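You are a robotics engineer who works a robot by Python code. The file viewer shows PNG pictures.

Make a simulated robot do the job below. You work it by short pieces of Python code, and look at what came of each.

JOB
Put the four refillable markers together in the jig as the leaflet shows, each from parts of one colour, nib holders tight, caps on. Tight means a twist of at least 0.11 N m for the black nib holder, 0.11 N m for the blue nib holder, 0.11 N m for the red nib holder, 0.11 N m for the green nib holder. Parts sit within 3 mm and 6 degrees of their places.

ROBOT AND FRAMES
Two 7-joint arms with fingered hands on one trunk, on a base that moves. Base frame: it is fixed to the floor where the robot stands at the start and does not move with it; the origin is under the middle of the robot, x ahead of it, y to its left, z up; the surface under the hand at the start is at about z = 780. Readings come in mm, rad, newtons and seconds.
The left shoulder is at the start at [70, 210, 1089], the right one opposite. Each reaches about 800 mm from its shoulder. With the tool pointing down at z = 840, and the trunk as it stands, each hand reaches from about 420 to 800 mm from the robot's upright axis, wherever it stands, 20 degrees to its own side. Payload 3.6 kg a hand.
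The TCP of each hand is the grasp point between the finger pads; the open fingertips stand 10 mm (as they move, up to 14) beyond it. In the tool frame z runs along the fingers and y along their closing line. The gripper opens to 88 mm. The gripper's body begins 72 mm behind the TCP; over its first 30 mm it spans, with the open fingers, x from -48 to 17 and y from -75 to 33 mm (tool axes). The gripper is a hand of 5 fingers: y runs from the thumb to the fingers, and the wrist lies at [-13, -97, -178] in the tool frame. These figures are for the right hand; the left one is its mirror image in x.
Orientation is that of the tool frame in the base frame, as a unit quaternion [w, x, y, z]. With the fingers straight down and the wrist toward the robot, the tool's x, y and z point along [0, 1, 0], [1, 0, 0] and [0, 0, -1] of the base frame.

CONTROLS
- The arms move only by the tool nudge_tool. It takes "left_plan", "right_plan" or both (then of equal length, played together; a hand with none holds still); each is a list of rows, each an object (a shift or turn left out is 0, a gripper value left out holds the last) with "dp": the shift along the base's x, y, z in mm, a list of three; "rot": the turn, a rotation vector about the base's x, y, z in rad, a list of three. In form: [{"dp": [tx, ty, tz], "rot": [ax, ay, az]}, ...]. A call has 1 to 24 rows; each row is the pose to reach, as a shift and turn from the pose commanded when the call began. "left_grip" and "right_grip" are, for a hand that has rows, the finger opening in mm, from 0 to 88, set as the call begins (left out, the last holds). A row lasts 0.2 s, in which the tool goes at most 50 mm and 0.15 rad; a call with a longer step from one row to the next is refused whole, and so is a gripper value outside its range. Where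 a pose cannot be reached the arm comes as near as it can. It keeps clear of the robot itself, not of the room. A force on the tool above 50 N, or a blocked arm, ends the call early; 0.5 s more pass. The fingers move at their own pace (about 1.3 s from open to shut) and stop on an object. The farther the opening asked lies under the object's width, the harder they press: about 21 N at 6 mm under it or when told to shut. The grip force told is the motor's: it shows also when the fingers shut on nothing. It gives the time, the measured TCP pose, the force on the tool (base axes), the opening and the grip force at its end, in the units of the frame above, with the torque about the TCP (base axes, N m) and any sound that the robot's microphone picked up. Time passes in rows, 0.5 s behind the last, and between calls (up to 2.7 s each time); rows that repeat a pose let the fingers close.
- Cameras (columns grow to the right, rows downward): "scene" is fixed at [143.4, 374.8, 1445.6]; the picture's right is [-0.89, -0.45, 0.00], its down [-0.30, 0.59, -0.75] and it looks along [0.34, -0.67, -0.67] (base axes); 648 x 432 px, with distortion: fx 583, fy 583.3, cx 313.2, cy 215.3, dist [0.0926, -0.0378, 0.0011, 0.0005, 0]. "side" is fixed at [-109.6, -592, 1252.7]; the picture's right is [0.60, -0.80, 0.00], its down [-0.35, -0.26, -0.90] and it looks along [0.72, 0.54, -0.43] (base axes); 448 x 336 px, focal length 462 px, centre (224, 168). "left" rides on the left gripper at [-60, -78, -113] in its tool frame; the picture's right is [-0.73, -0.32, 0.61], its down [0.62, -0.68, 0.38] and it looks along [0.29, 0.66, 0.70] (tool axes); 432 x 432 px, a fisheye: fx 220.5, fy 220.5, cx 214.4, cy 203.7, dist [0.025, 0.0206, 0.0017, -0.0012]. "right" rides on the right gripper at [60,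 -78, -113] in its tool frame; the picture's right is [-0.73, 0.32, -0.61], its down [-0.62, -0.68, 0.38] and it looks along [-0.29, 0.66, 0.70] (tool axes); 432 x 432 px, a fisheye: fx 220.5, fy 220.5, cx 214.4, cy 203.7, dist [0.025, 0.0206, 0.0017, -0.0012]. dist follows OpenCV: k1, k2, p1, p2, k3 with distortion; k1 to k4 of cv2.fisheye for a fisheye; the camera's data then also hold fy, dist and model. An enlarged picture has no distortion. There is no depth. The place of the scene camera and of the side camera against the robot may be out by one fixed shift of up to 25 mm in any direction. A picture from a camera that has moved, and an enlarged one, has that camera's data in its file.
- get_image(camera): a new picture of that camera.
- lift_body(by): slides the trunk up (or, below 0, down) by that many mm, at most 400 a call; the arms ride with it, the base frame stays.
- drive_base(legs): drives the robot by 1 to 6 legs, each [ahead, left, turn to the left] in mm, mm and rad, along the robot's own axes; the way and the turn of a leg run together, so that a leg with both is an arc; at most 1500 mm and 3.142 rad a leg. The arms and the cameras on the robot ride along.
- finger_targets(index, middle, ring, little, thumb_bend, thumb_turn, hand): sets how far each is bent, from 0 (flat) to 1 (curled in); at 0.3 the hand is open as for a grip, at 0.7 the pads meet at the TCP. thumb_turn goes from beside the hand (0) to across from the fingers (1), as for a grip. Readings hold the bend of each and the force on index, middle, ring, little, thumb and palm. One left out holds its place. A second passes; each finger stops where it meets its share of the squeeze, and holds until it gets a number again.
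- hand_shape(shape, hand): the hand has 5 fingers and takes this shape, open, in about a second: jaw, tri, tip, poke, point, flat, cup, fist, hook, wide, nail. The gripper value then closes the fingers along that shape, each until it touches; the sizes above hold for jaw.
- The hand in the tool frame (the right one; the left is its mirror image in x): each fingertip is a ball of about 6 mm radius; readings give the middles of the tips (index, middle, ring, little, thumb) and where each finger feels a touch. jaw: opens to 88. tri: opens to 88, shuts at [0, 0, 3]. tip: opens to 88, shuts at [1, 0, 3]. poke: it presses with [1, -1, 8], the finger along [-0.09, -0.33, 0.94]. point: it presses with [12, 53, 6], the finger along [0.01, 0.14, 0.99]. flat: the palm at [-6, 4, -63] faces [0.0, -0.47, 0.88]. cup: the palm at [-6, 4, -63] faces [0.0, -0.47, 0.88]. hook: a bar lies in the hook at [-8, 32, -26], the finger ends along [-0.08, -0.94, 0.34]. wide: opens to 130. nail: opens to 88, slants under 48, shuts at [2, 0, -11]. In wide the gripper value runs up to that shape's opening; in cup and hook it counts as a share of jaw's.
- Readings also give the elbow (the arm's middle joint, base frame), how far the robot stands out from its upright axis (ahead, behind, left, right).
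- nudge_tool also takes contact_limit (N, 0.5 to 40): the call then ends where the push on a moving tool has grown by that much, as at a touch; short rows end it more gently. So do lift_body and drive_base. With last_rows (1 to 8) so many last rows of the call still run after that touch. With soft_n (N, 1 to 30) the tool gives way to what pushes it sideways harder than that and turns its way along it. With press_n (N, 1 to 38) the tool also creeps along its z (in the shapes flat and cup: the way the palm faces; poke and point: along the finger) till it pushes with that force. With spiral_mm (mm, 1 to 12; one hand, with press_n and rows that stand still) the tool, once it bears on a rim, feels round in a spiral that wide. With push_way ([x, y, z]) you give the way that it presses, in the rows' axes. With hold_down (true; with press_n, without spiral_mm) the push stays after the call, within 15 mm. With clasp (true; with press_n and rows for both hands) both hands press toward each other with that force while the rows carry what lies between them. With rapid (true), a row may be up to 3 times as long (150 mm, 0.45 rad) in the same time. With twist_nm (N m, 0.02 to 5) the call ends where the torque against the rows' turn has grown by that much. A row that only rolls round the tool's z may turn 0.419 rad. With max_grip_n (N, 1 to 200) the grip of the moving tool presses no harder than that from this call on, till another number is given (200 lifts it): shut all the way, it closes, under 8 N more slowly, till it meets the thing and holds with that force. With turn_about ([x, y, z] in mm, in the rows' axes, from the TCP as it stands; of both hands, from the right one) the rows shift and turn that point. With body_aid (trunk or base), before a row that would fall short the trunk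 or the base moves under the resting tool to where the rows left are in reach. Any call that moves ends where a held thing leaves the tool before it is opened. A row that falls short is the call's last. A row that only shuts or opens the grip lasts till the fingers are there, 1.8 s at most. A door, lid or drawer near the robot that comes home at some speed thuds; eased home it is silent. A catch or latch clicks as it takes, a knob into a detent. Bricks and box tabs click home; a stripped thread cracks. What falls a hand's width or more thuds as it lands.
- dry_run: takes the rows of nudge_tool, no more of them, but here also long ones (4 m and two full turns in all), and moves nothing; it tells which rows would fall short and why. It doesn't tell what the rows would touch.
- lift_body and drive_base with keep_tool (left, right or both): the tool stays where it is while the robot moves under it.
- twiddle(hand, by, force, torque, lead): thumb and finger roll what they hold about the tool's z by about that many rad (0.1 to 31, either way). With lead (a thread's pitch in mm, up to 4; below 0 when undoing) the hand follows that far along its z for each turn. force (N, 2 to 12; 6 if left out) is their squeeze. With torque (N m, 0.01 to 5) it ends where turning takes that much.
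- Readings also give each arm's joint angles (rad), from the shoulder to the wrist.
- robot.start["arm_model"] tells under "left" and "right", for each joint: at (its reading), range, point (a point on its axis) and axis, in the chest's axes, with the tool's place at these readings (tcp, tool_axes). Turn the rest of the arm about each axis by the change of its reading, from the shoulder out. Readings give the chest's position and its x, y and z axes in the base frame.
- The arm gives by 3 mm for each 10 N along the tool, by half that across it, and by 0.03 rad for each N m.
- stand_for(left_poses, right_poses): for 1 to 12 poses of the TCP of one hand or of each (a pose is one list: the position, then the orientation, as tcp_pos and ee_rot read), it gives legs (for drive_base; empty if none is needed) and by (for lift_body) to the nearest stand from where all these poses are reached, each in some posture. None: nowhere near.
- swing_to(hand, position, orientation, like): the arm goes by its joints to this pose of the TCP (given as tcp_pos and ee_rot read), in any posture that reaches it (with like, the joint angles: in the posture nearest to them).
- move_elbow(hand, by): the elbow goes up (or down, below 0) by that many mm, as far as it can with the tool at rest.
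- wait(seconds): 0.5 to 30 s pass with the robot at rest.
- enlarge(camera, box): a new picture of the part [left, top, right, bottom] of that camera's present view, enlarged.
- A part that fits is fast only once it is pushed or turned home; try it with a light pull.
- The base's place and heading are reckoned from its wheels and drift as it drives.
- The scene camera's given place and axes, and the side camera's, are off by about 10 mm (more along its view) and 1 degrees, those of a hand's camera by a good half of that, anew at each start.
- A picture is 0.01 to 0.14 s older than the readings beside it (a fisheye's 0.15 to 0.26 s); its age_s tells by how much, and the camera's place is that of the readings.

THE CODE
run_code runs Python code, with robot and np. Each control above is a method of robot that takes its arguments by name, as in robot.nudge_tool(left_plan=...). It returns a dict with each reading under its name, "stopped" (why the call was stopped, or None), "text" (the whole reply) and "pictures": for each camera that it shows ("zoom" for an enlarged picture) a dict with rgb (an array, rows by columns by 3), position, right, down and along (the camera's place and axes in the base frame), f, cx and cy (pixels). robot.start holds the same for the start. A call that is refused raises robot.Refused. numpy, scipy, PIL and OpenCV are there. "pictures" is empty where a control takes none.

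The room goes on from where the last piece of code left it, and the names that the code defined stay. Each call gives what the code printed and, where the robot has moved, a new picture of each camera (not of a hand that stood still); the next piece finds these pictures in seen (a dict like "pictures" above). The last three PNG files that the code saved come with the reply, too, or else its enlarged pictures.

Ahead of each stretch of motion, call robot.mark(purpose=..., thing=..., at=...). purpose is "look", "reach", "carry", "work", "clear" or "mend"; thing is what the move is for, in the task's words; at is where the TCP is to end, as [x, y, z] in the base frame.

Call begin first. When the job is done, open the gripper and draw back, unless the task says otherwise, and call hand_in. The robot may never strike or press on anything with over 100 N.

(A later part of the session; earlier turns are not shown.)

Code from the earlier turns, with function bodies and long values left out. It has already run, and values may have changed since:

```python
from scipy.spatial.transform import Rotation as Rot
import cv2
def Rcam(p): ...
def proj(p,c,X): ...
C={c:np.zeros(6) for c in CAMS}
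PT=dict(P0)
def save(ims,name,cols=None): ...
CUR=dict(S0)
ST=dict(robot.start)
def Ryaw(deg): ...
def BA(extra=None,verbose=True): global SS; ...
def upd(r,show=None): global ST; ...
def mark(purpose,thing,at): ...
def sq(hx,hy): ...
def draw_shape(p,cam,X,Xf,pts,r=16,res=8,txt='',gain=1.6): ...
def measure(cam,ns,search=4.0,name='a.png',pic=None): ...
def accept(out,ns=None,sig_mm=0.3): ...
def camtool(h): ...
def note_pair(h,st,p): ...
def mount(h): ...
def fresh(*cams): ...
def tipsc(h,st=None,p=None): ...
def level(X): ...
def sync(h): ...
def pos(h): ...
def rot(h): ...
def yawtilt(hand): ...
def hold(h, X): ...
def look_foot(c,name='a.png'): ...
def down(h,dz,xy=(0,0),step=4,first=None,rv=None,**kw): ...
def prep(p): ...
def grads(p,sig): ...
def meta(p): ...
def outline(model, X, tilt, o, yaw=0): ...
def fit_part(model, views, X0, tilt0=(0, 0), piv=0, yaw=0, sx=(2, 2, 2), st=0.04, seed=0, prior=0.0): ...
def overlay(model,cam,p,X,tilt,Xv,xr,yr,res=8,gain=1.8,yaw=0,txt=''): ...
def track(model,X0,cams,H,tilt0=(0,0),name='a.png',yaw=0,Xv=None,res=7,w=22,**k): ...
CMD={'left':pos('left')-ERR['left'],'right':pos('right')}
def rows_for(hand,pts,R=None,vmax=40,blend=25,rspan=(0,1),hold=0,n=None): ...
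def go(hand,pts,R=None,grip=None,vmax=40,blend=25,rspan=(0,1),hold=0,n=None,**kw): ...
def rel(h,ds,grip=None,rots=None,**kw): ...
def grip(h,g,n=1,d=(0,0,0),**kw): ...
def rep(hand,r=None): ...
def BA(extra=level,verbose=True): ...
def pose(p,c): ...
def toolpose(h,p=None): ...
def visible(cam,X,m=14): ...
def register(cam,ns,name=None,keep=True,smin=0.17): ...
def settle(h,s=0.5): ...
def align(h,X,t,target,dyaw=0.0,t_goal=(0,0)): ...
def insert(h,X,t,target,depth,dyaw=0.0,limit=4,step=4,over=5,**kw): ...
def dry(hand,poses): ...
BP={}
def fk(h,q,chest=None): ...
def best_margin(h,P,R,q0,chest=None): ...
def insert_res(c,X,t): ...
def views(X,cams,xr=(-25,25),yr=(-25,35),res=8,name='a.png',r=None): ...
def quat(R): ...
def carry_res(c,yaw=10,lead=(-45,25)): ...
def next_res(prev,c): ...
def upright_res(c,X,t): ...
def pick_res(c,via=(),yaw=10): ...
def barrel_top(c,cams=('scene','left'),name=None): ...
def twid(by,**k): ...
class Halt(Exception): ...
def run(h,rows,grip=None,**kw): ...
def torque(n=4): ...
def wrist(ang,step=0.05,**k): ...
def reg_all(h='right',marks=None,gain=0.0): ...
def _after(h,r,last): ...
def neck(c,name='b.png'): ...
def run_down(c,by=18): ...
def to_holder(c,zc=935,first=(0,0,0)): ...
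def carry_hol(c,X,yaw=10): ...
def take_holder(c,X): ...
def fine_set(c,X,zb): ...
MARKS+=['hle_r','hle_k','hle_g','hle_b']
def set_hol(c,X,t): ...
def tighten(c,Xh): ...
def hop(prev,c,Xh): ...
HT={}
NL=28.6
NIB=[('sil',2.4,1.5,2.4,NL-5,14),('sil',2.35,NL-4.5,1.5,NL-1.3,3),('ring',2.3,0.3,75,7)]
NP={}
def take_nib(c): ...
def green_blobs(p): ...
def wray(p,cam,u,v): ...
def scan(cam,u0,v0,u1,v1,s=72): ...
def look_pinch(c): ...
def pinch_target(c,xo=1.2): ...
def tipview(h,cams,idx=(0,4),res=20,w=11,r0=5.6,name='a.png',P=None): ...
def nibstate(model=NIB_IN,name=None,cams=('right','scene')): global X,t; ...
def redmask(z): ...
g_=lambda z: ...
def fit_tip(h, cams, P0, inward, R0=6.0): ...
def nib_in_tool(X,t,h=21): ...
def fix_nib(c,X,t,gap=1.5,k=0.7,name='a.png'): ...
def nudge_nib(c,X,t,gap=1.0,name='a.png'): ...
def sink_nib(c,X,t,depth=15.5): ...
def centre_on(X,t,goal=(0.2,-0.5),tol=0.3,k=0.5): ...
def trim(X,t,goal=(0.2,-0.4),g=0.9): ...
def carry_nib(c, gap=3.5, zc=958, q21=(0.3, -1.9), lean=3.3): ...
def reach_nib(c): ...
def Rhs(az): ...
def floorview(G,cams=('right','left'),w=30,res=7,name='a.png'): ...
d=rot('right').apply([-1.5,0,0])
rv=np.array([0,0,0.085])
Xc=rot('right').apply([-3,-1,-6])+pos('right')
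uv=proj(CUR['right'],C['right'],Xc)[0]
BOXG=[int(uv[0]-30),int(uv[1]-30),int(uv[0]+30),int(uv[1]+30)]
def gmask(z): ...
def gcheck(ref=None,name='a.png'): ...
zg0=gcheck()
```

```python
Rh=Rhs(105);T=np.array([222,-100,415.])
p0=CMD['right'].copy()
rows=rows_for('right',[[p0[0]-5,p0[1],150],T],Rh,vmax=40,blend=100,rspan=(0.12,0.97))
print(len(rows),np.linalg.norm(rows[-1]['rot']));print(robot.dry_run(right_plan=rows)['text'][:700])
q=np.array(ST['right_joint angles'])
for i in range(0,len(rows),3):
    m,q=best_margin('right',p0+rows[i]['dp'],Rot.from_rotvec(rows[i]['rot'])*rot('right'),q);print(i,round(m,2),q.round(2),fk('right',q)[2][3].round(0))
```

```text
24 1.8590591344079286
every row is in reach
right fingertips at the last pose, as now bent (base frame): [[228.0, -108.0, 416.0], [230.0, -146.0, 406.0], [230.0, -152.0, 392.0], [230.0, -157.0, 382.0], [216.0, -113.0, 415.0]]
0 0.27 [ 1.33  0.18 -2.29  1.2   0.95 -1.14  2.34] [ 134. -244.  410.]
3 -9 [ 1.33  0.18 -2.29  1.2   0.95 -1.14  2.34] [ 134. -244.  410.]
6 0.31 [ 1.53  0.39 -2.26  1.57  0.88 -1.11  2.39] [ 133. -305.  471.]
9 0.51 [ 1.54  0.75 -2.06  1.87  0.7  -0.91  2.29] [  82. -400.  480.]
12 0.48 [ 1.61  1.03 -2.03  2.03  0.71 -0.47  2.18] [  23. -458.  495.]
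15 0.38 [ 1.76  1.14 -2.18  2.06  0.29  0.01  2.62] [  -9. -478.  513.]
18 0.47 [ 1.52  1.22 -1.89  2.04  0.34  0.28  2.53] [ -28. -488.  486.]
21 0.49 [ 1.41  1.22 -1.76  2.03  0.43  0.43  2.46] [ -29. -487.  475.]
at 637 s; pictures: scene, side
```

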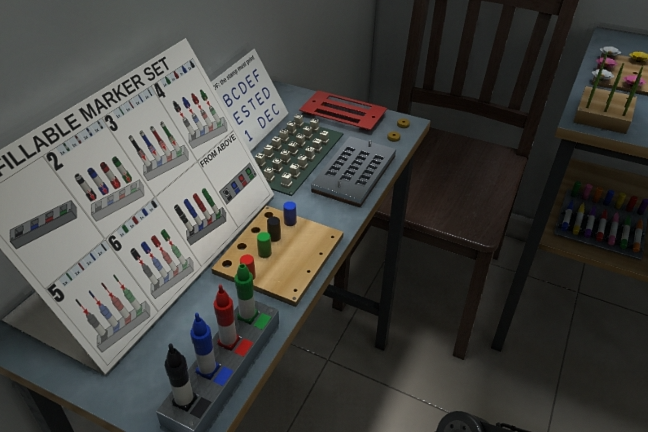

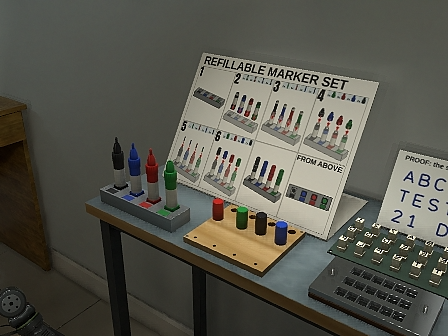

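```python
mark('mend','green nib',HT['g']+[0,0,8])
run('right',rows);print(ST['right_joint angles'],ST['right_elbow'],ST['stands out'])
fresh();gcheck()
if ST['right_finger forces'][0]>1.5:
    for by in(400,180):
        r=upd(robot.lift_body(by=by));print(r['stopped'],r['time_s'],r['right_tcp_pos'],r['left_tcp_pos'],r['trunk travel left (down, up)'],r['chest position'],r['right_finger forces'])
        if r['stopped']: break
    settle('right');CMD['right']=(pos('right')+np.array(ST['right_tcp_pos']))/2;gcheck(zg0);print(ST['right_elbow'],ST['left_tcp_pos'])
```

```text
[642.0] right pos [221.75 -99.9  413.29] ypr [ 0.02 14.94 90.44] F [0.2, 0.0, 0.0] T [0.02, 0.0, 0.0] gap 0.2 grip 5.5 ff [3.4, 0.0, 0.1, 0.0, 4.1, 0.1] |  
    err [-0.43 -0.3  -1.96]
[1.763, 1.196, -2.147, 2.075, 0.756, 0.485, 2.192] [-15.7, -489.3, 513.5] [585.0, 267.0, 532.0, 560.0]
[(3349, [121.4, 139.7]), (4260, [315.0, 252.0])] [3.4, 0.0, 0.1, 0.0, 4.1, 0.1] [[1.1, 1.8, -6.1], None, None, None, [1.0, -3.1, -6.9]]
None 647.4 [222.8, -101.3, 812.4] [302.4, 249.2, 711.4] [-436.0, 504.0] [-223.6, -2.7, 898.6] [4.0, 0.0, 0.0, 0.1, 4.0, 0.0]
None 650.3 [221.4, -99.4, 993.3] [302.1, 248.8, 891.2] [-616.0, 324.0] [-224.6, -1.8, 1078.9] [3.9, 0.1, 0.1, 0.0, 4.0, 0.0]
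[(3694, [121.1, 147.1]), (4324, [318.8, 248.0])] [3.9, 0.1, 0.0, 0.1, 3.9, 0.1] [[-0.1, 2.0, -5.4], None, None, None, [0.0, -3.3, -7.4]]
[-19.8, -488.5, 1092.7] [302.2, 248.7, 891.4]
at 651 s; pictures: scene, right, left, side, a.png
```

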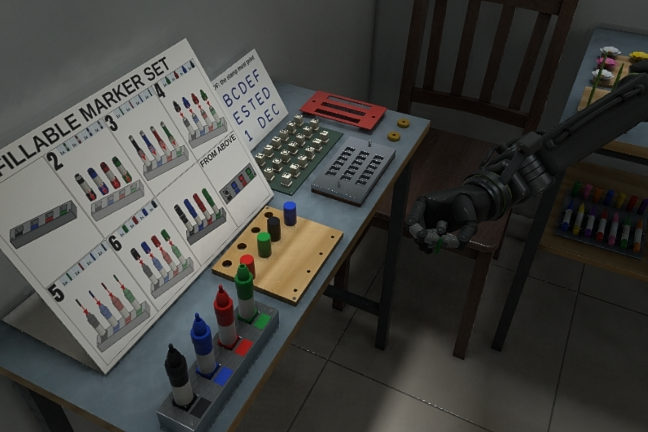

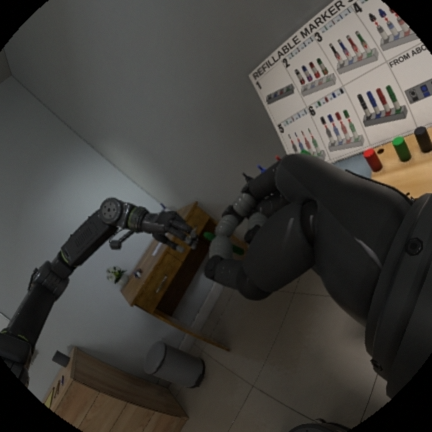

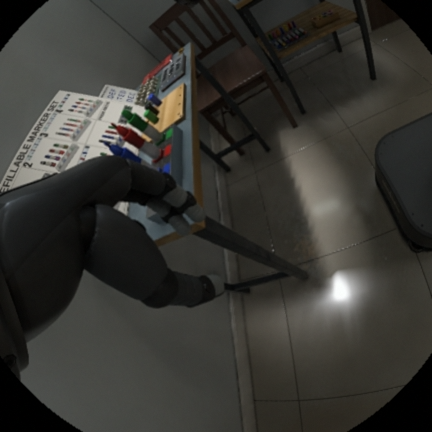

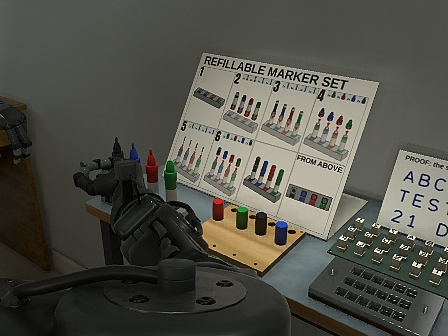

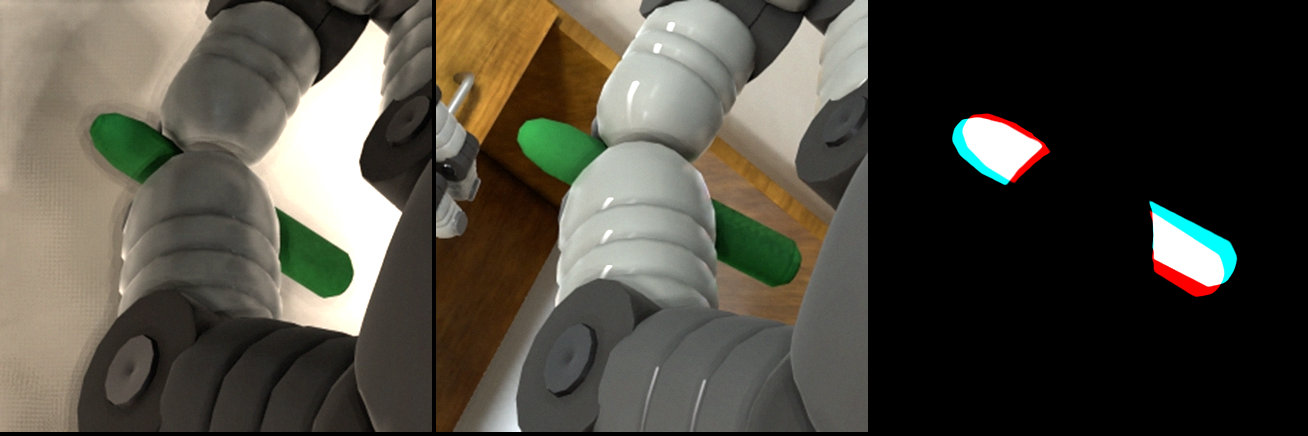

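```python
Xc=rot('right').apply([-3,-1,-6])+pos('right');print(Xc,ST['right_fingertips'])
views(Xc,['right','scene','side'],xr=(-30,30),yr=(-30,30),res=7,name='a.png')
```

```text
[ 221.79 -107.58  988.51] [[3.4, 4.7, -11.1], [-7.2, -3.1, -46.6], [-20.8, -4.5, -53.9], [-31.1, -5.3, -59.0], [1.8, -6.4, -12.6]]
at 651 s; pictures: a.png
```

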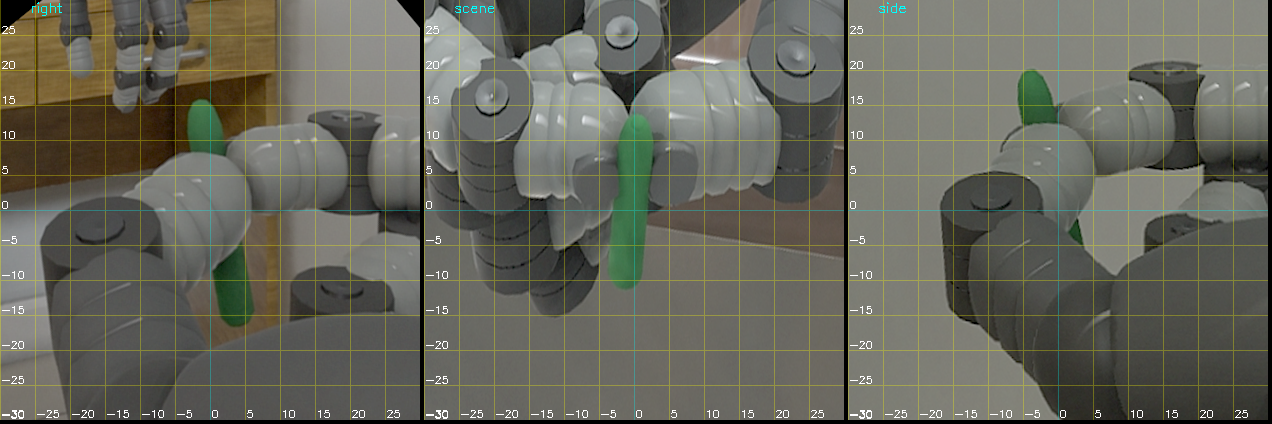

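```python
print(ST['robot x, y, heading'])
r=upd(robot.drive_base(legs=[[231,1,-0.004]]));print(r['stopped'],r['robot x, y, heading'],r['time_s'],r['right_tcp_pos'],r['left_tcp_pos'],r['right_finger forces'])
settle('right');CMD['right']=(pos('right')+np.array(ST['right_tcp_pos']))/2;zg2=gcheck()
for cam in('left','right'):
    ns=[n for n in MARKS if visible(cam,PT[n])];print(cam,ns)
    M,_=measure(cam,ns,search=8,name=cam+'.png')
    print({n:(m[5]-PT[n])[:2].round(1).tolist() for n,m in M.items()})
```

```text
[-231.3, -2.5, 0.004]
None [1.2, -1.5, -0.004] 652.8 [451.1, -100.3, 994.6] [533.8, 248.4, 893.1] [3.9, 0.0, 0.0, 0.1, 3.8, 0.0]
[(3456, [121.4, 147.2]), (4151, [319.6, 248.2])] [3.8, 0.1, 0.0, 0.0, 3.8, 0.0] [[-0.3, 1.5, -6.0], None, None, None, [1.6, -3.2, -7.5]]
left ['lab_k', 'lab_b', 'lab_r', 'lab_g', 'hle_r', 'hle_k', 'hle_g', 'hle_b', 'nbh_g']
{'lab_k': [0.3, -3.4], 'lab_b': [0.2, -3.2], 'lab_r': [0.1, -3.2], 'lab_g': [-2.7, -3.4], 'hle_r': [0.2, -4.9], 'hle_k': [0.1, -5.0], 'hle_g': [-0.1, -5.0], 'hle_b': [-0.1, -5.2], 'nbh_g': [-0.4, -3.6]}
right ['lab_k', 'lab_b', 'lab_r', 'lab_g', 'hle_r', 'hle_k', 'nbh_g']
{'lab_k': [1.2, -3.7], 'lab_b': [1.1, -3.6], 'lab_r': [1.1, -3.4], 'lab_g': [1.0, -3.3], 'hle_r': [3.4, -6.1], 'hle_k': [6.1, -7.7], 'nbh_g': [-7.4, 1.2]}
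at 653 s; pictures: scene, right, left, side, left.png, right.png
```

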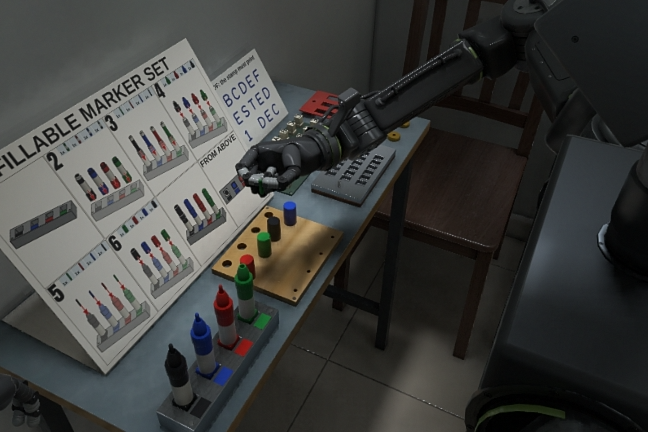

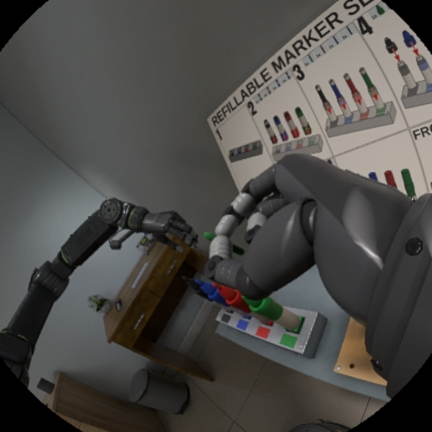

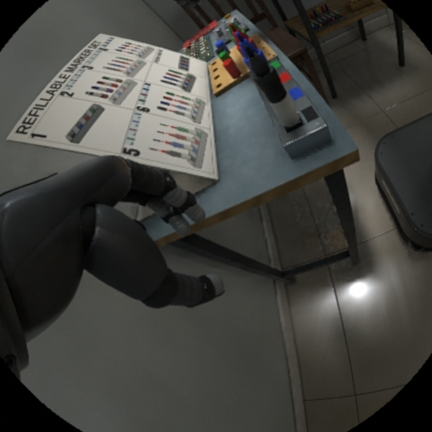

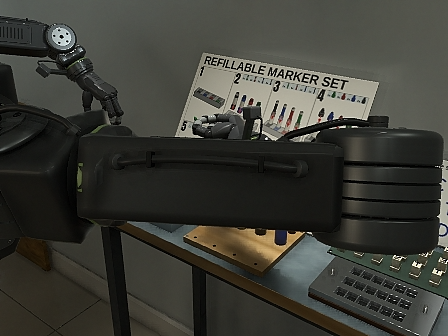

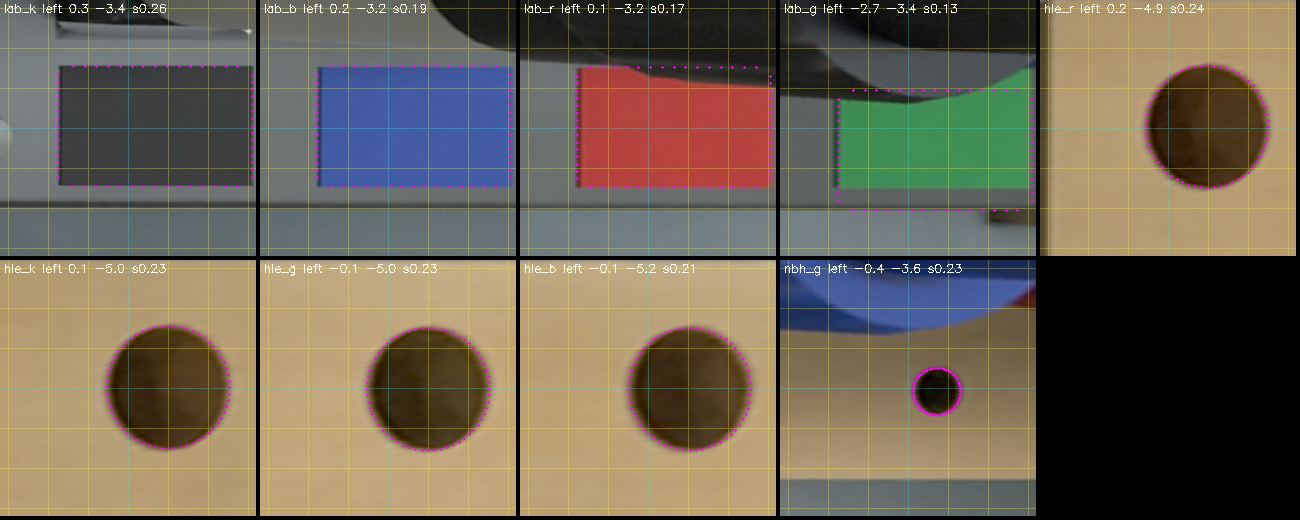

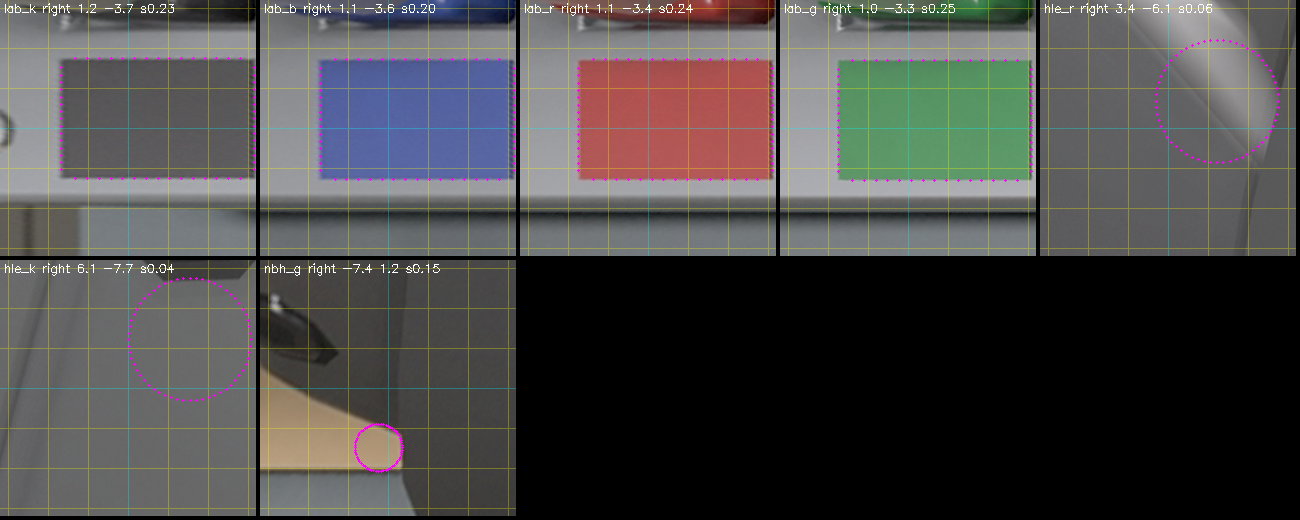

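```python
DW=np.array([0.6,-3.4,0])
for D_ in(PT,HT,NP,BP):
    for k in D_: D_[k]=np.array(D_[k],float)+DW[:len(D_[k])]
for cam in('scene','side'):
    c=np.array(C[cam],float);c[:3]+=Rcam(CUR[cam]).T@DW;C[cam]=c
CAP={'r':np.array([494.5,-116.6,830.6])+DW,'g':np.array([499.2,-170.9,830.6])+DW,'k':np.array([503.7,-209.5,830.6])+DW,'b':np.array([497.6,-253.6,830.6])+DW}
LABS=['lab_k','lab_b','lab_r','lab_g']
def reg_all(h='right',marks=None,gain=0.0):
    register('left',['lab_k','lab_b','lab_r','hle_r','hle_k','hle_g','hle_b','nbh_g'],keep=False,smin=0.16)
    register(h,marks or MARKS,keep=False)
    if tuple(CUR[h]['position']) in SS:
        e=pos(h)-CMD[h];print('   true',pos(h),'true-cmd',e);CMD[h]=CMD[h]+gain*e
reg_all(marks=LABS)
Xc=rot('right').apply([-3,-1,-6])+pos('right')
print(visible('left',Xc),proj(CUR['left'],C['left'],Xc))
views(Xc,['right','scene','side'],xr=(-25,25),yr=(-25,25),res=8,name='a.png')
views(HT['g'],['right','scene','left'],xr=(-16,16),yr=(-26,16),res=10,name='b.png')
```

```text
reg left [-0.25 -0.17  0.19] [-0.1   0.07 -0.12] {'lab_k': 0.1, 'lab_b': 0.1, 'lab_r': 0.2, 'hle_r': 0.2, 'hle_k': 0.1, 'hle_g': 0.1, 'hle_b': 0.0, 'nbh_g': 0.1}
reg right [-0.09  0.11 -0.31] [-0.03 -0.03  0.03] {'lab_k': 0.1, 'lab_b': 0.1, 'lab_r': 0.1, 'lab_g': 0.1}
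   true [ 453.94 -100.52  993.66] true-cmd [ 0.33  0.22 -0.37]
False [[190.8  -21.13]]
at 653 s; pictures: a.png, b.png
```

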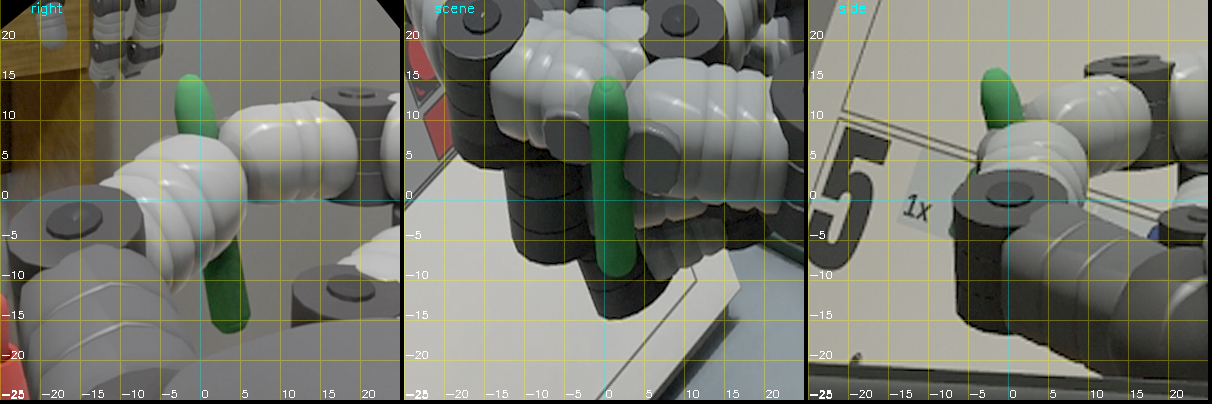

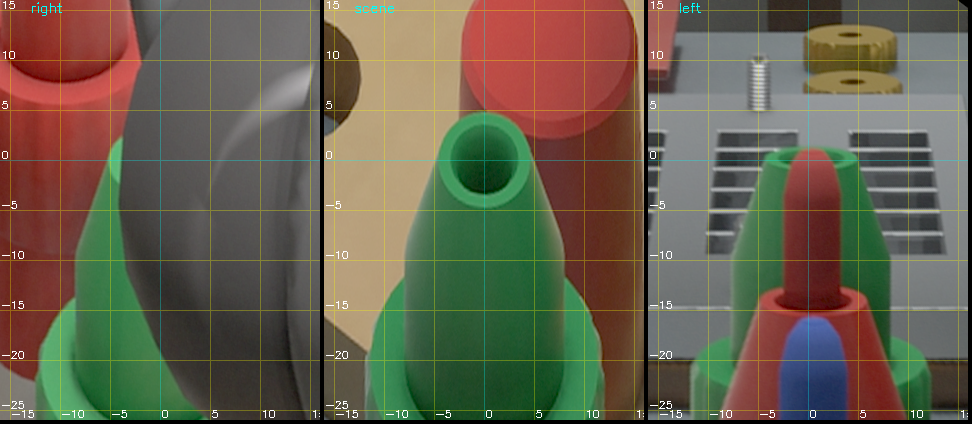

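```python
def vtri(Xv,obs):
    A=np.zeros((3,3));b=np.zeros(3)
    for cam,(u,v) in obs.items():
        o,_=pose(CUR[cam],C[cam]);h=Xv-o;h[2]=0;h/=np.linalg.norm(h);P=Xv+u*np.array([h[1],-h[0],0])+[0,0,v]
        d=(P-o)/np.linalg.norm(P-o);M=np.eye(3)-np.outer(d,d);A+=M;b+=M@o
    return np.linalg.solve(A,b)
B_=vtri(Xc,{'right':(3.7,-15),'scene':(2,-7)});T_=vtri(Xc,{'right':(-1.3,15.3),'scene':(0.8,14.7),'side':(-1.7,16.3)})
u=(T_-B_);print(B_,T_,np.linalg.norm(u));u/=np.linalg.norm(u);t0=np.cross([0,0,1],u)[:2]
X,t=track(NIB,B_,['right','scene'],NL,tilt0=t0,piv=15,sx=(.5,.5,.6),st=0.03,w=18,res=12)
gB=hold('right',X);gU=rot('right').inv().apply(Rot.from_rotvec([*t,0]).apply([0,0,1]));print('base in tool',gB,'axis',gU)
```

```text
[ 456.02 -112.64  978.68] [ 453.17 -105.76 1006.43] 28.727317048455614
base [ 456.44 -112.26  978.2 ] top [ 453.53 -105.52 1005.84] tilt deg [-13.66  -5.91] score 0.47
base in tool [-15.36  -0.58 -12.12] axis [ 0.96 -0.04  0.26]
at 653 s; pictures: a.png
```

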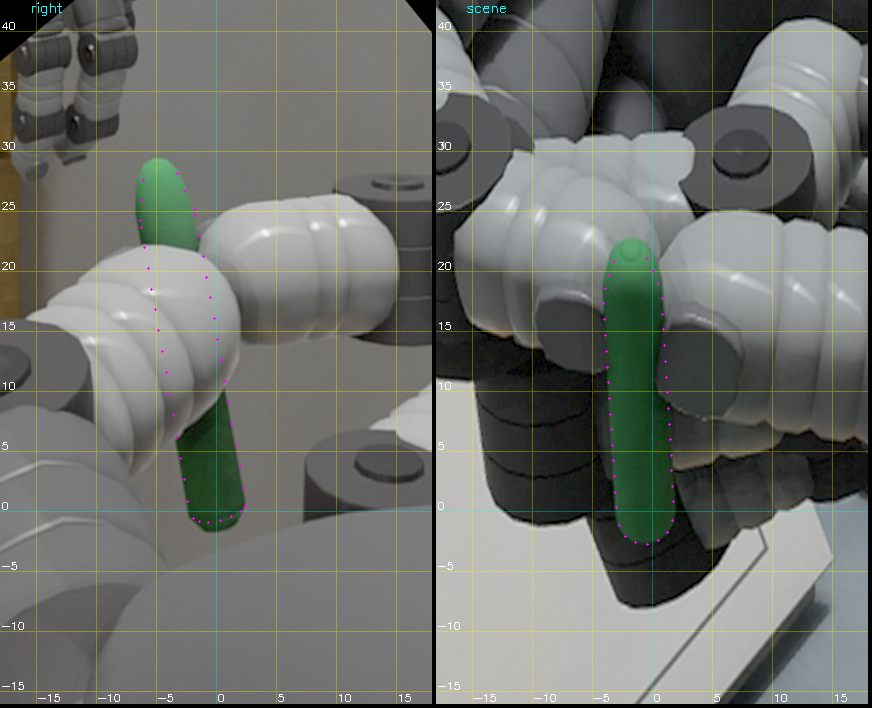

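```python
tgt=HT['g']+[0,0,5];rv,d=align('right',X,t,tgt);Rt=Rot.from_rotvec(rv)*rot('right');T=pos('right')+d;print(T,np.degrees(rv))
for nm,q_ in(('wrist',[-13,-97,-178]),('little mcp',[-48,35,-75]),('heel',[-48,-50,-140])): print(nm,T+Rt.apply(q_))
print(best_margin('right',T,Rt,np.array(ST['right_joint angles'])))
mark('carry','green nib',T-[0,0,15])
go('right',[T+[0,-3,14],T],Rt,blend=12,rspan=(0,0.7),vmax=22)
settle('right');reg_all(marks=LABS);rep('right');print(ST['right_joint angles'],ST['right_elbow'])
def gtrack(name='a.png',cams=('right','scene','left')):
    global gB,gU
    F=pos('right')+rot('right').apply(gB);u=rot('right').apply(gU);t0=np.cross([0,0,1],u)[:2]
    X,t=track(NIB,F,list(cams),NL,tilt0=t0,piv=12,sx=(.4,.4,.5),st=0.02,w=16,res=13,Xv=HT['g'],name=name)
    gB=hold('right',X);gU=rot('right').inv().apply(Rot.from_rotvec([*t,0]).apply([0,0,1]));print('off',X-HT['g'],'base in tool',gB,'axis',gU,ST['right_finger forces']);return X,t
X,t=gtrack()
```

```text
[449.49 -37.25 931.95] [13.66  5.91  0.  ]
wrist [ 397.19 -225.5   876.35]
little mcp [496.34 -86.6  864.69]
heel [ 429.87 -169.3   850.82]
(np.float64(0.5489952165442704), array([ 1.19,  0.98, -1.8 ,  1.96,  1.03,  0.59,  1.87]))
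[655.6] right pos [449.29 -37.27 932.59] ypr [ -5.96  13.92 105.65] F [0.8, -0.3, -0.2] T [-0.01, -0.03, 0.01] gap 0.0 grip 5.0 ff [3.5, 0.0, 0.1, 0.0, 3.6, 0.1] |  
    err [-0.05 -0.18  0.59]
reg left [ 0.26 -0.59 -0.29] [-0.08  0.05 -0.14] {'lab_k': 0.1, 'lab_b': 0.2, 'lab_r': 0.2, 'hle_r': 0.1, 'hle_k': 0.1, 'hle_g': 0.1, 'hle_b': 0.1, 'nbh_g': 0.2}
reg right [-0.26  0.1  -0.32] [-0.02 -0.05  0.03] {'lab_k': 0.1, 'lab_b': 0.1, 'lab_r': 0.0, 'lab_g': 0.1}
   true [448.89 -37.5  933.01] true-cmd [-0.61 -0.24  1.06]
[656.1] right pos [448.89 -37.5  933.01] ypr [ -5.98  13.95 105.7 ] F [0.2, -0.4, -0.7] T [-0.03, -0.01, 0.02] gap 0.0 grip 5.2 ff [3.5, 0.0, 0.0, 0.1, 3.6, 0.0] |  
[1.335, 0.958, -1.972, 1.981, 1.147, 0.663, 1.782] [264.7, -445.9, 1021.0]
base [450.4  -44.5  914.78] top [449.71 -44.18 943.37] tilt deg [-0.66 -1.38] score 0.44
off [0.14 0.48 5.79] base in tool [-15.71   0.29 -11.7 ] axis [ 0.96 -0.06  0.28] [3.5, 0.0, 0.0, 0.1, 3.6, 0.0]
at 656 s; pictures: scene, right, side, a.png
```

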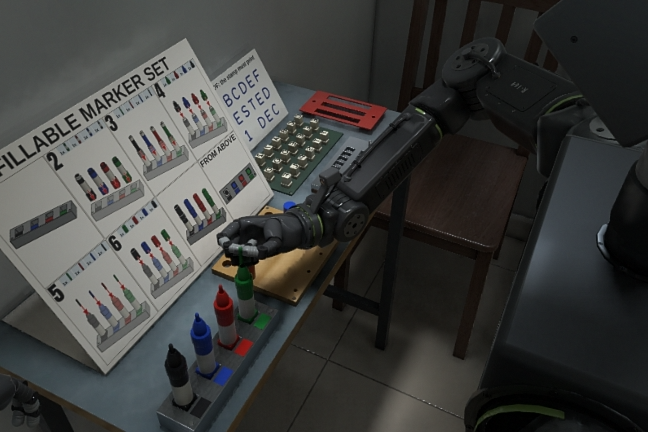

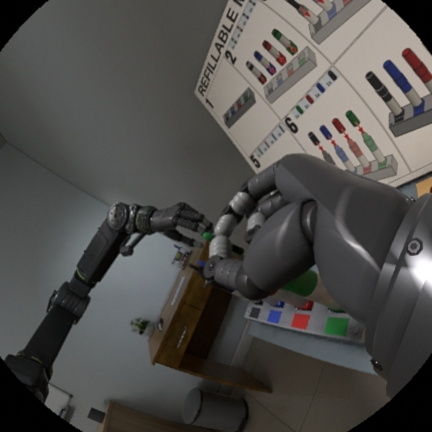

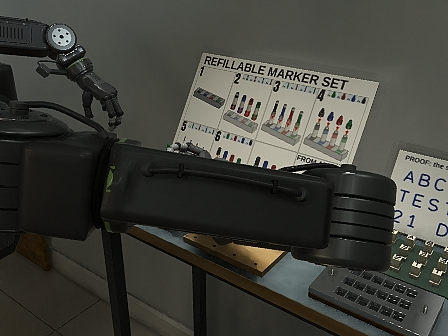

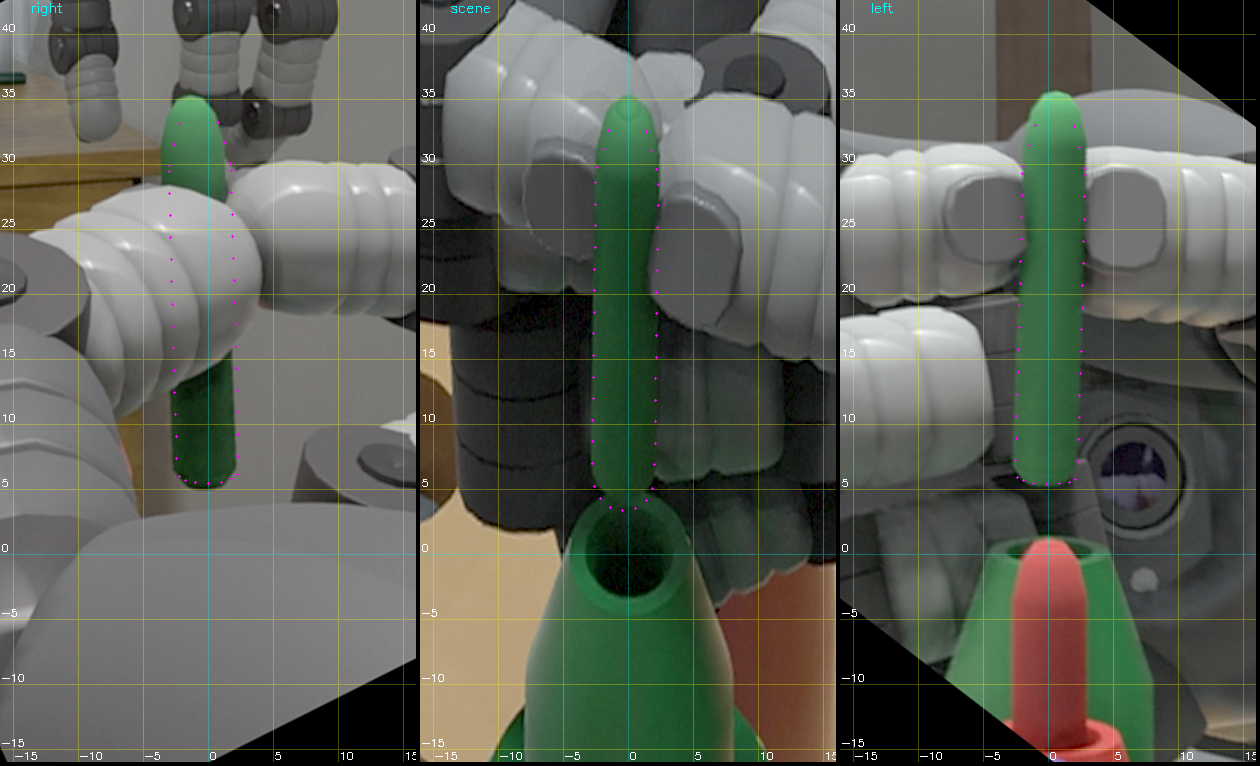

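```python
rv,d=align('right',X,t,HT['g']+[0,0,1.6]);d=d+0.3*(pos('right')-CMD['right'])
rel('right',[d*.6,d],rots=[rv*.6,rv]);settle('right');reg_all(marks=LABS)
X,t=gtrack()
off=HT['g']-X
if np.linalg.norm(off[:2])<0.75:
    dz=off[2]-11.5;mark('work','green nib',pos('right')+[0,0,dz])
    zs=np.r_[-1,-2.5,-4.5,np.arange(-7.5,dz+1,-3.0),dz]
    r=rel('right',[[off[0]*0.7,off[1]*0.7,z] for z in zs],contact_limit=2)
    settle('right');reg_all(marks=LABS);rep('right');print(ST['right_touch'])
    views(HT['g'],['right','scene','left'],xr=(-16,16),yr=(-16,36),res=13,name='b.png')
```

```text
[657.0] right pos [449.15 -37.9  927.45] ypr [ -7.41  13.49 106.53] F [-0.5, -0.1, 0.3] T [-0.01, 0.0, -0.04] gap 0.0 grip 5.1 ff [3.5, 0.0, 0.0, 0.1, 3.7, 0.0] |  
    err [-0.94  0.32  0.09]
reg left [ 0.22 -0.55 -0.29] [-0.07  0.05 -0.14] {'lab_k': 0.2, 'lab_b': 0.1, 'lab_r': 0.2, 'hle_r': 0.1, 'hle_k': 0.1, 'hle_g': 0.0, 'hle_b': 0.0, 'nbh_g': 0.1}
reg right [-0.95  0.19 -0.35] [-0.02 -0.12  0.07] {'lab_k': 0.1, 'lab_b': 0.2, 'lab_r': 0.0, 'lab_g': 0.2}
   true [448.44 -37.88 928.24] true-cmd [-1.17  0.14  0.05]
base [449.44 -45.3  908.08] top [449.33 -45.15 936.68] tilt deg [-0.29 -0.24] score 0.41
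off [-0.82 -0.31 -0.91] base in tool [-17.31   0.21 -12.76] axis [ 0.96 -0.06  0.28] [3.6, 0.0, 0.1, 0.0, 3.7, 0.0]
at 658 s; pictures: scene, right, side, a.png
```

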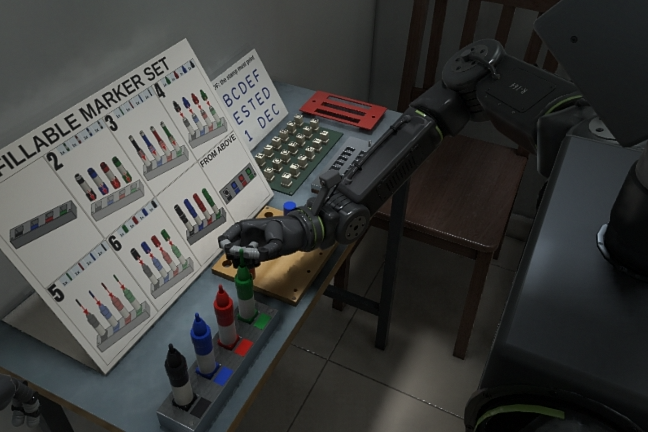

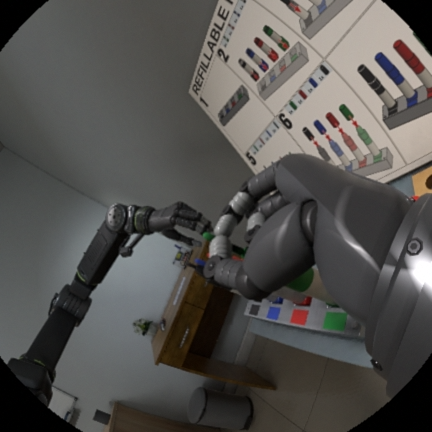

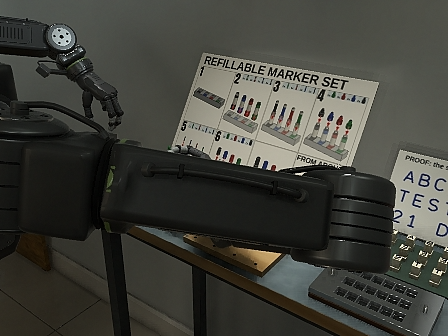

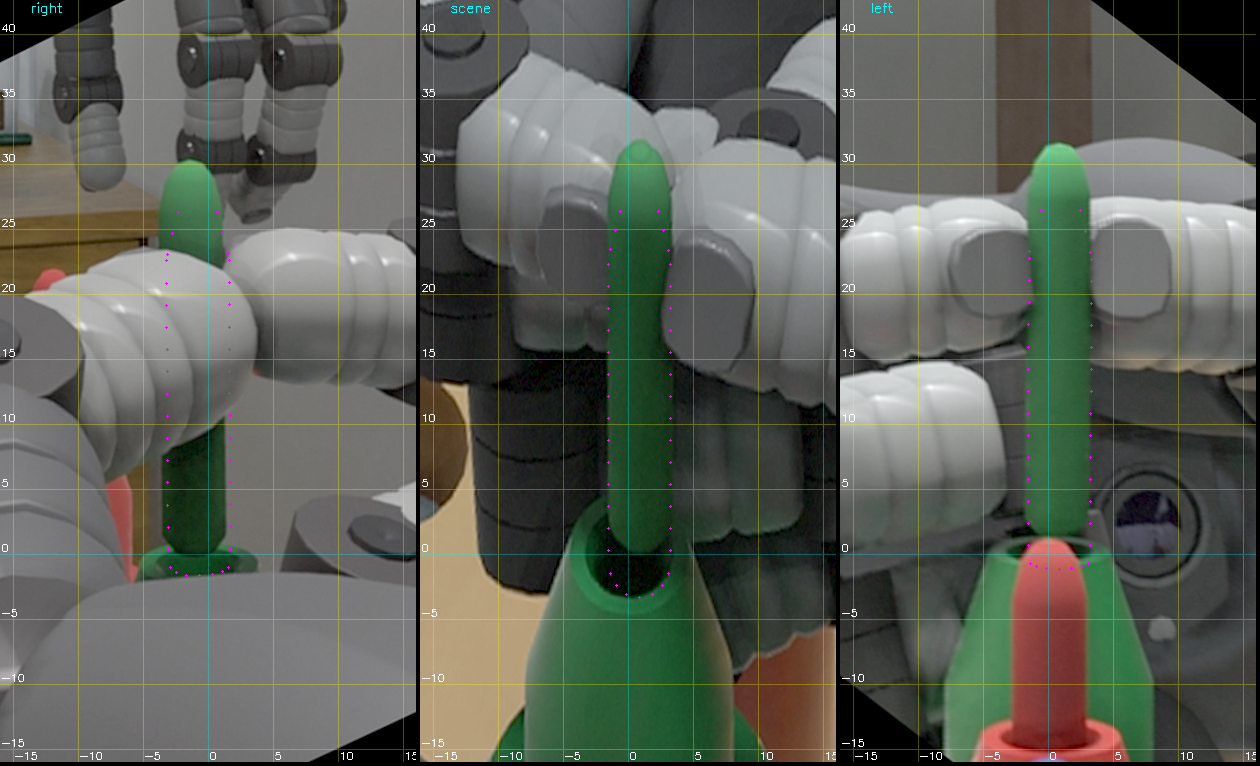

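```python
mark('work','green nib',pos('right')+[0,0,-13])
r=rel('right',[[0.8,0.35,z] for z in(0,-1,-2.5,-4.5,-7.5,-10.5,-13)],contact_limit=2)
settle('right');reg_all(marks=LABS);rep('right');print(ST['right_touch'])
views(HT['g'],['right','scene','left'],xr=(-16,16),yr=(-16,36),res=13,name='b.png')
```

```text
[659.6] right pos [448.06 -38.57 914.32] ypr [ -7.59  13.38 106.5 ] F [-0.4, 0.5, 0.0] T [-0.01, -0.02, 0.0] gap 0.0 grip 5.2 ff [3.6, 0.0, 0.0, 0.0, 3.7, 0.0] |  
    err [-2.14 -0.72 -0.97]
reg left [ 0.33 -0.63 -0.32] [-0.08  0.04 -0.14] {'lab_k': 0.2, 'lab_b': 0.1, 'lab_r': 0.2, 'hle_r': 0.1, 'hle_k': 0.1, 'hle_g': 0.1, 'hle_b': 0.1, 'nbh_g': 0.2}
reg right [-0.97 -0.76  0.68] [ 0.08 -0.09  0.01] {'lab_r': 0.1, 'lab_g': 0.1}
   true [448.73 -37.8  915.7 ] true-cmd [-1.68 -0.13  0.51]
[660.1] right pos [448.73 -37.8  915.7 ] ypr [ -7.55  13.36 106.59] F [0.0, -0.7, -0.3] T [-0.03, 0.01, 0.02] gap 0.0 grip 4.7 ff [4.3, 0.0, 0.0, 0.0, 3.7, 0.1] |  
[[2.1, 0.2, -6.1], None, None, None, [-0.5, -3.6, -5.9]]
at 660 s; pictures: scene, right, side, b.png
```

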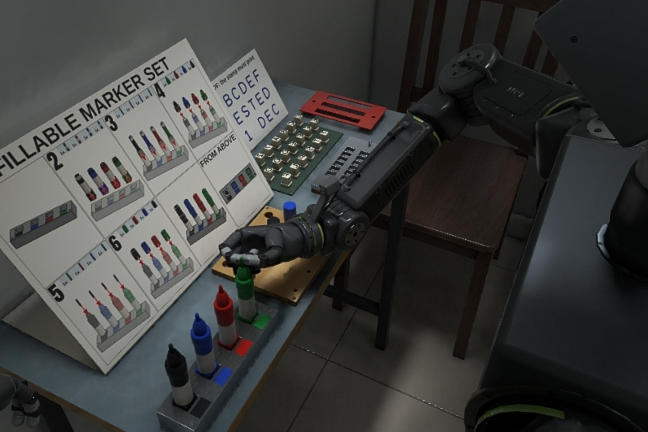

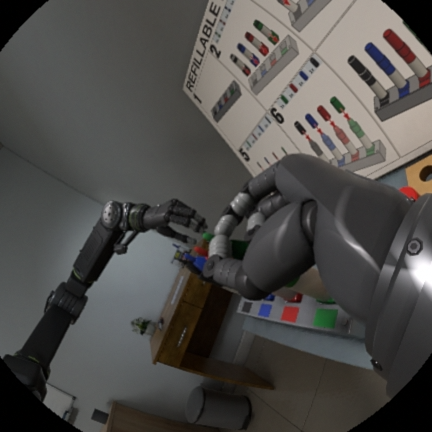

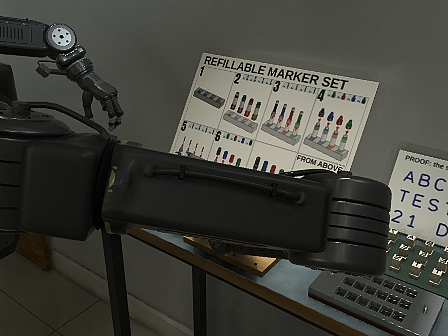

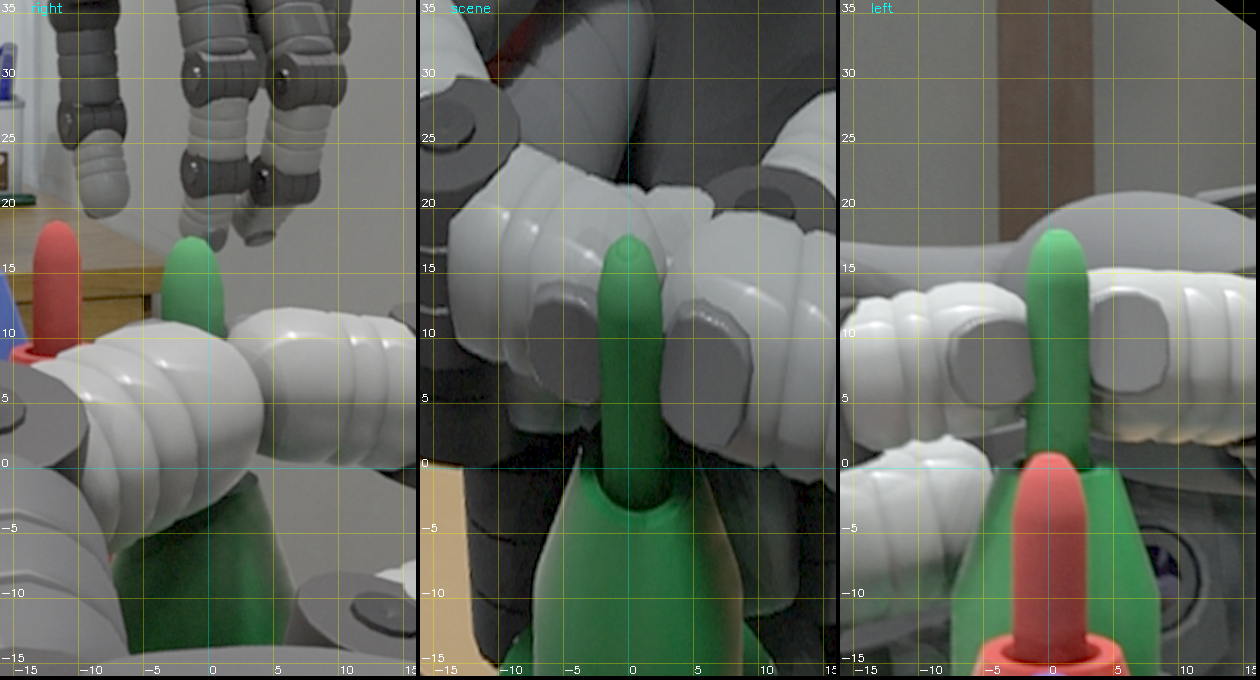

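```python
Rp=Ryaw(15);Tp=np.r_[HT['g'][:2],950]-Rp.apply([1,-1,0]);p0=CMD['right'].copy()
mark('clear','green nib',Tp)
rows=rows_for('right',[p0+[7,-32,4],[456,-78,990],Tp+[0,0,12],Tp],Rp,vmax=30,blend=[20,40,10],rspan=(0.14,0.96),n=21)
rows=[{'dp':[0.,0.,0.]}]*3+rows
rs=np.array([r_.get('rot',[0,0,0]) for r_ in rows]);print(len(rows),np.linalg.norm(rs[-1]),np.linalg.norm(np.diff(rs,axis=0),axis=1).max())
print(robot.dry_run(right_plan=rows[:24])['text'][:300])
for r_ in rows[3::2]:
    R_=Rot.from_rotvec(r_['rot'])*rot('right');P_=p0+r_['dp'];print(P_.round(0),[ (P_+R_.apply(q_)).round(0).tolist() for q_ in([2,15,-3],[-48,35,-75],[-30,15,-25])])
```

```text
27 1.8535301438272729 0.15005019305825218
right hand would fall short: row 17, 18, 19, 20, 21, 22, 23, 24 (row 17: joint 3, 7 at its end (1 is at the shoulder); short by 9.0 mm and 0.157 rad; another posture of the arm reaches the last pose; with body_aid the robot looks for a place from which the rows are in reach)
right fingertips at the 
[451. -40. 915.] [[466.0, -39.0, 916.0], [496.0, -89.0, 846.0], [467.0, -52.0, 879.0]]
[452. -45. 916.] [[467.0, -44.0, 916.0], [497.0, -94.0, 847.0], [468.0, -57.0, 879.0]]
[454. -53. 917.] [[469.0, -52.0, 917.0], [499.0, -101.0, 848.0], [470.0, -64.0, 881.0]]
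[456. -62. 921.] [[471.0, -62.0, 922.0], [503.0, -119.0, 861.0], [474.0, -79.0, 887.0]]
[457. -71. 932.] [[472.0, -70.0, 934.0], [509.0, -139.0, 890.0], [477.0, -94.0, 904.0]]
[457. -73. 949.] [[472.0, -71.0, 951.0], [511.0, -150.0, 931.0], [479.0, -103.0, 930.0]]
[456. -75. 966.] [[471.0, -72.0, 969.0], [512.0, -152.0, 975.0], [480.0, -108.0, 958.0]]
[455. -69. 980.] [[469.0, -65.0, 983.0], [510.0, -140.0, 1014.0], [479.0, -103.0, 983.0]]
[453. -57. 972.] [[467.0, -53.0, 975.0], [505.0, -118.0, 1025.0], [477.0, -89.0, 985.0]]
[452. -50. 965.] [[466.0, -44.0, 968.0], [501.0, -99.0, 1030.0], [475.0, -78.0, 984.0]]
[452. -46. 958.] [[466.0, -41.0, 961.0], [499.0, -87.0, 1031.0], [474.0, -72.0, 981.0]]
[451. -46. 952.] [[465.0, -40.0, 955.0], [498.0, -83.0, 1027.0], [474.0, -71.0, 977.0]]
at 660 s; pictures: scene, side
```

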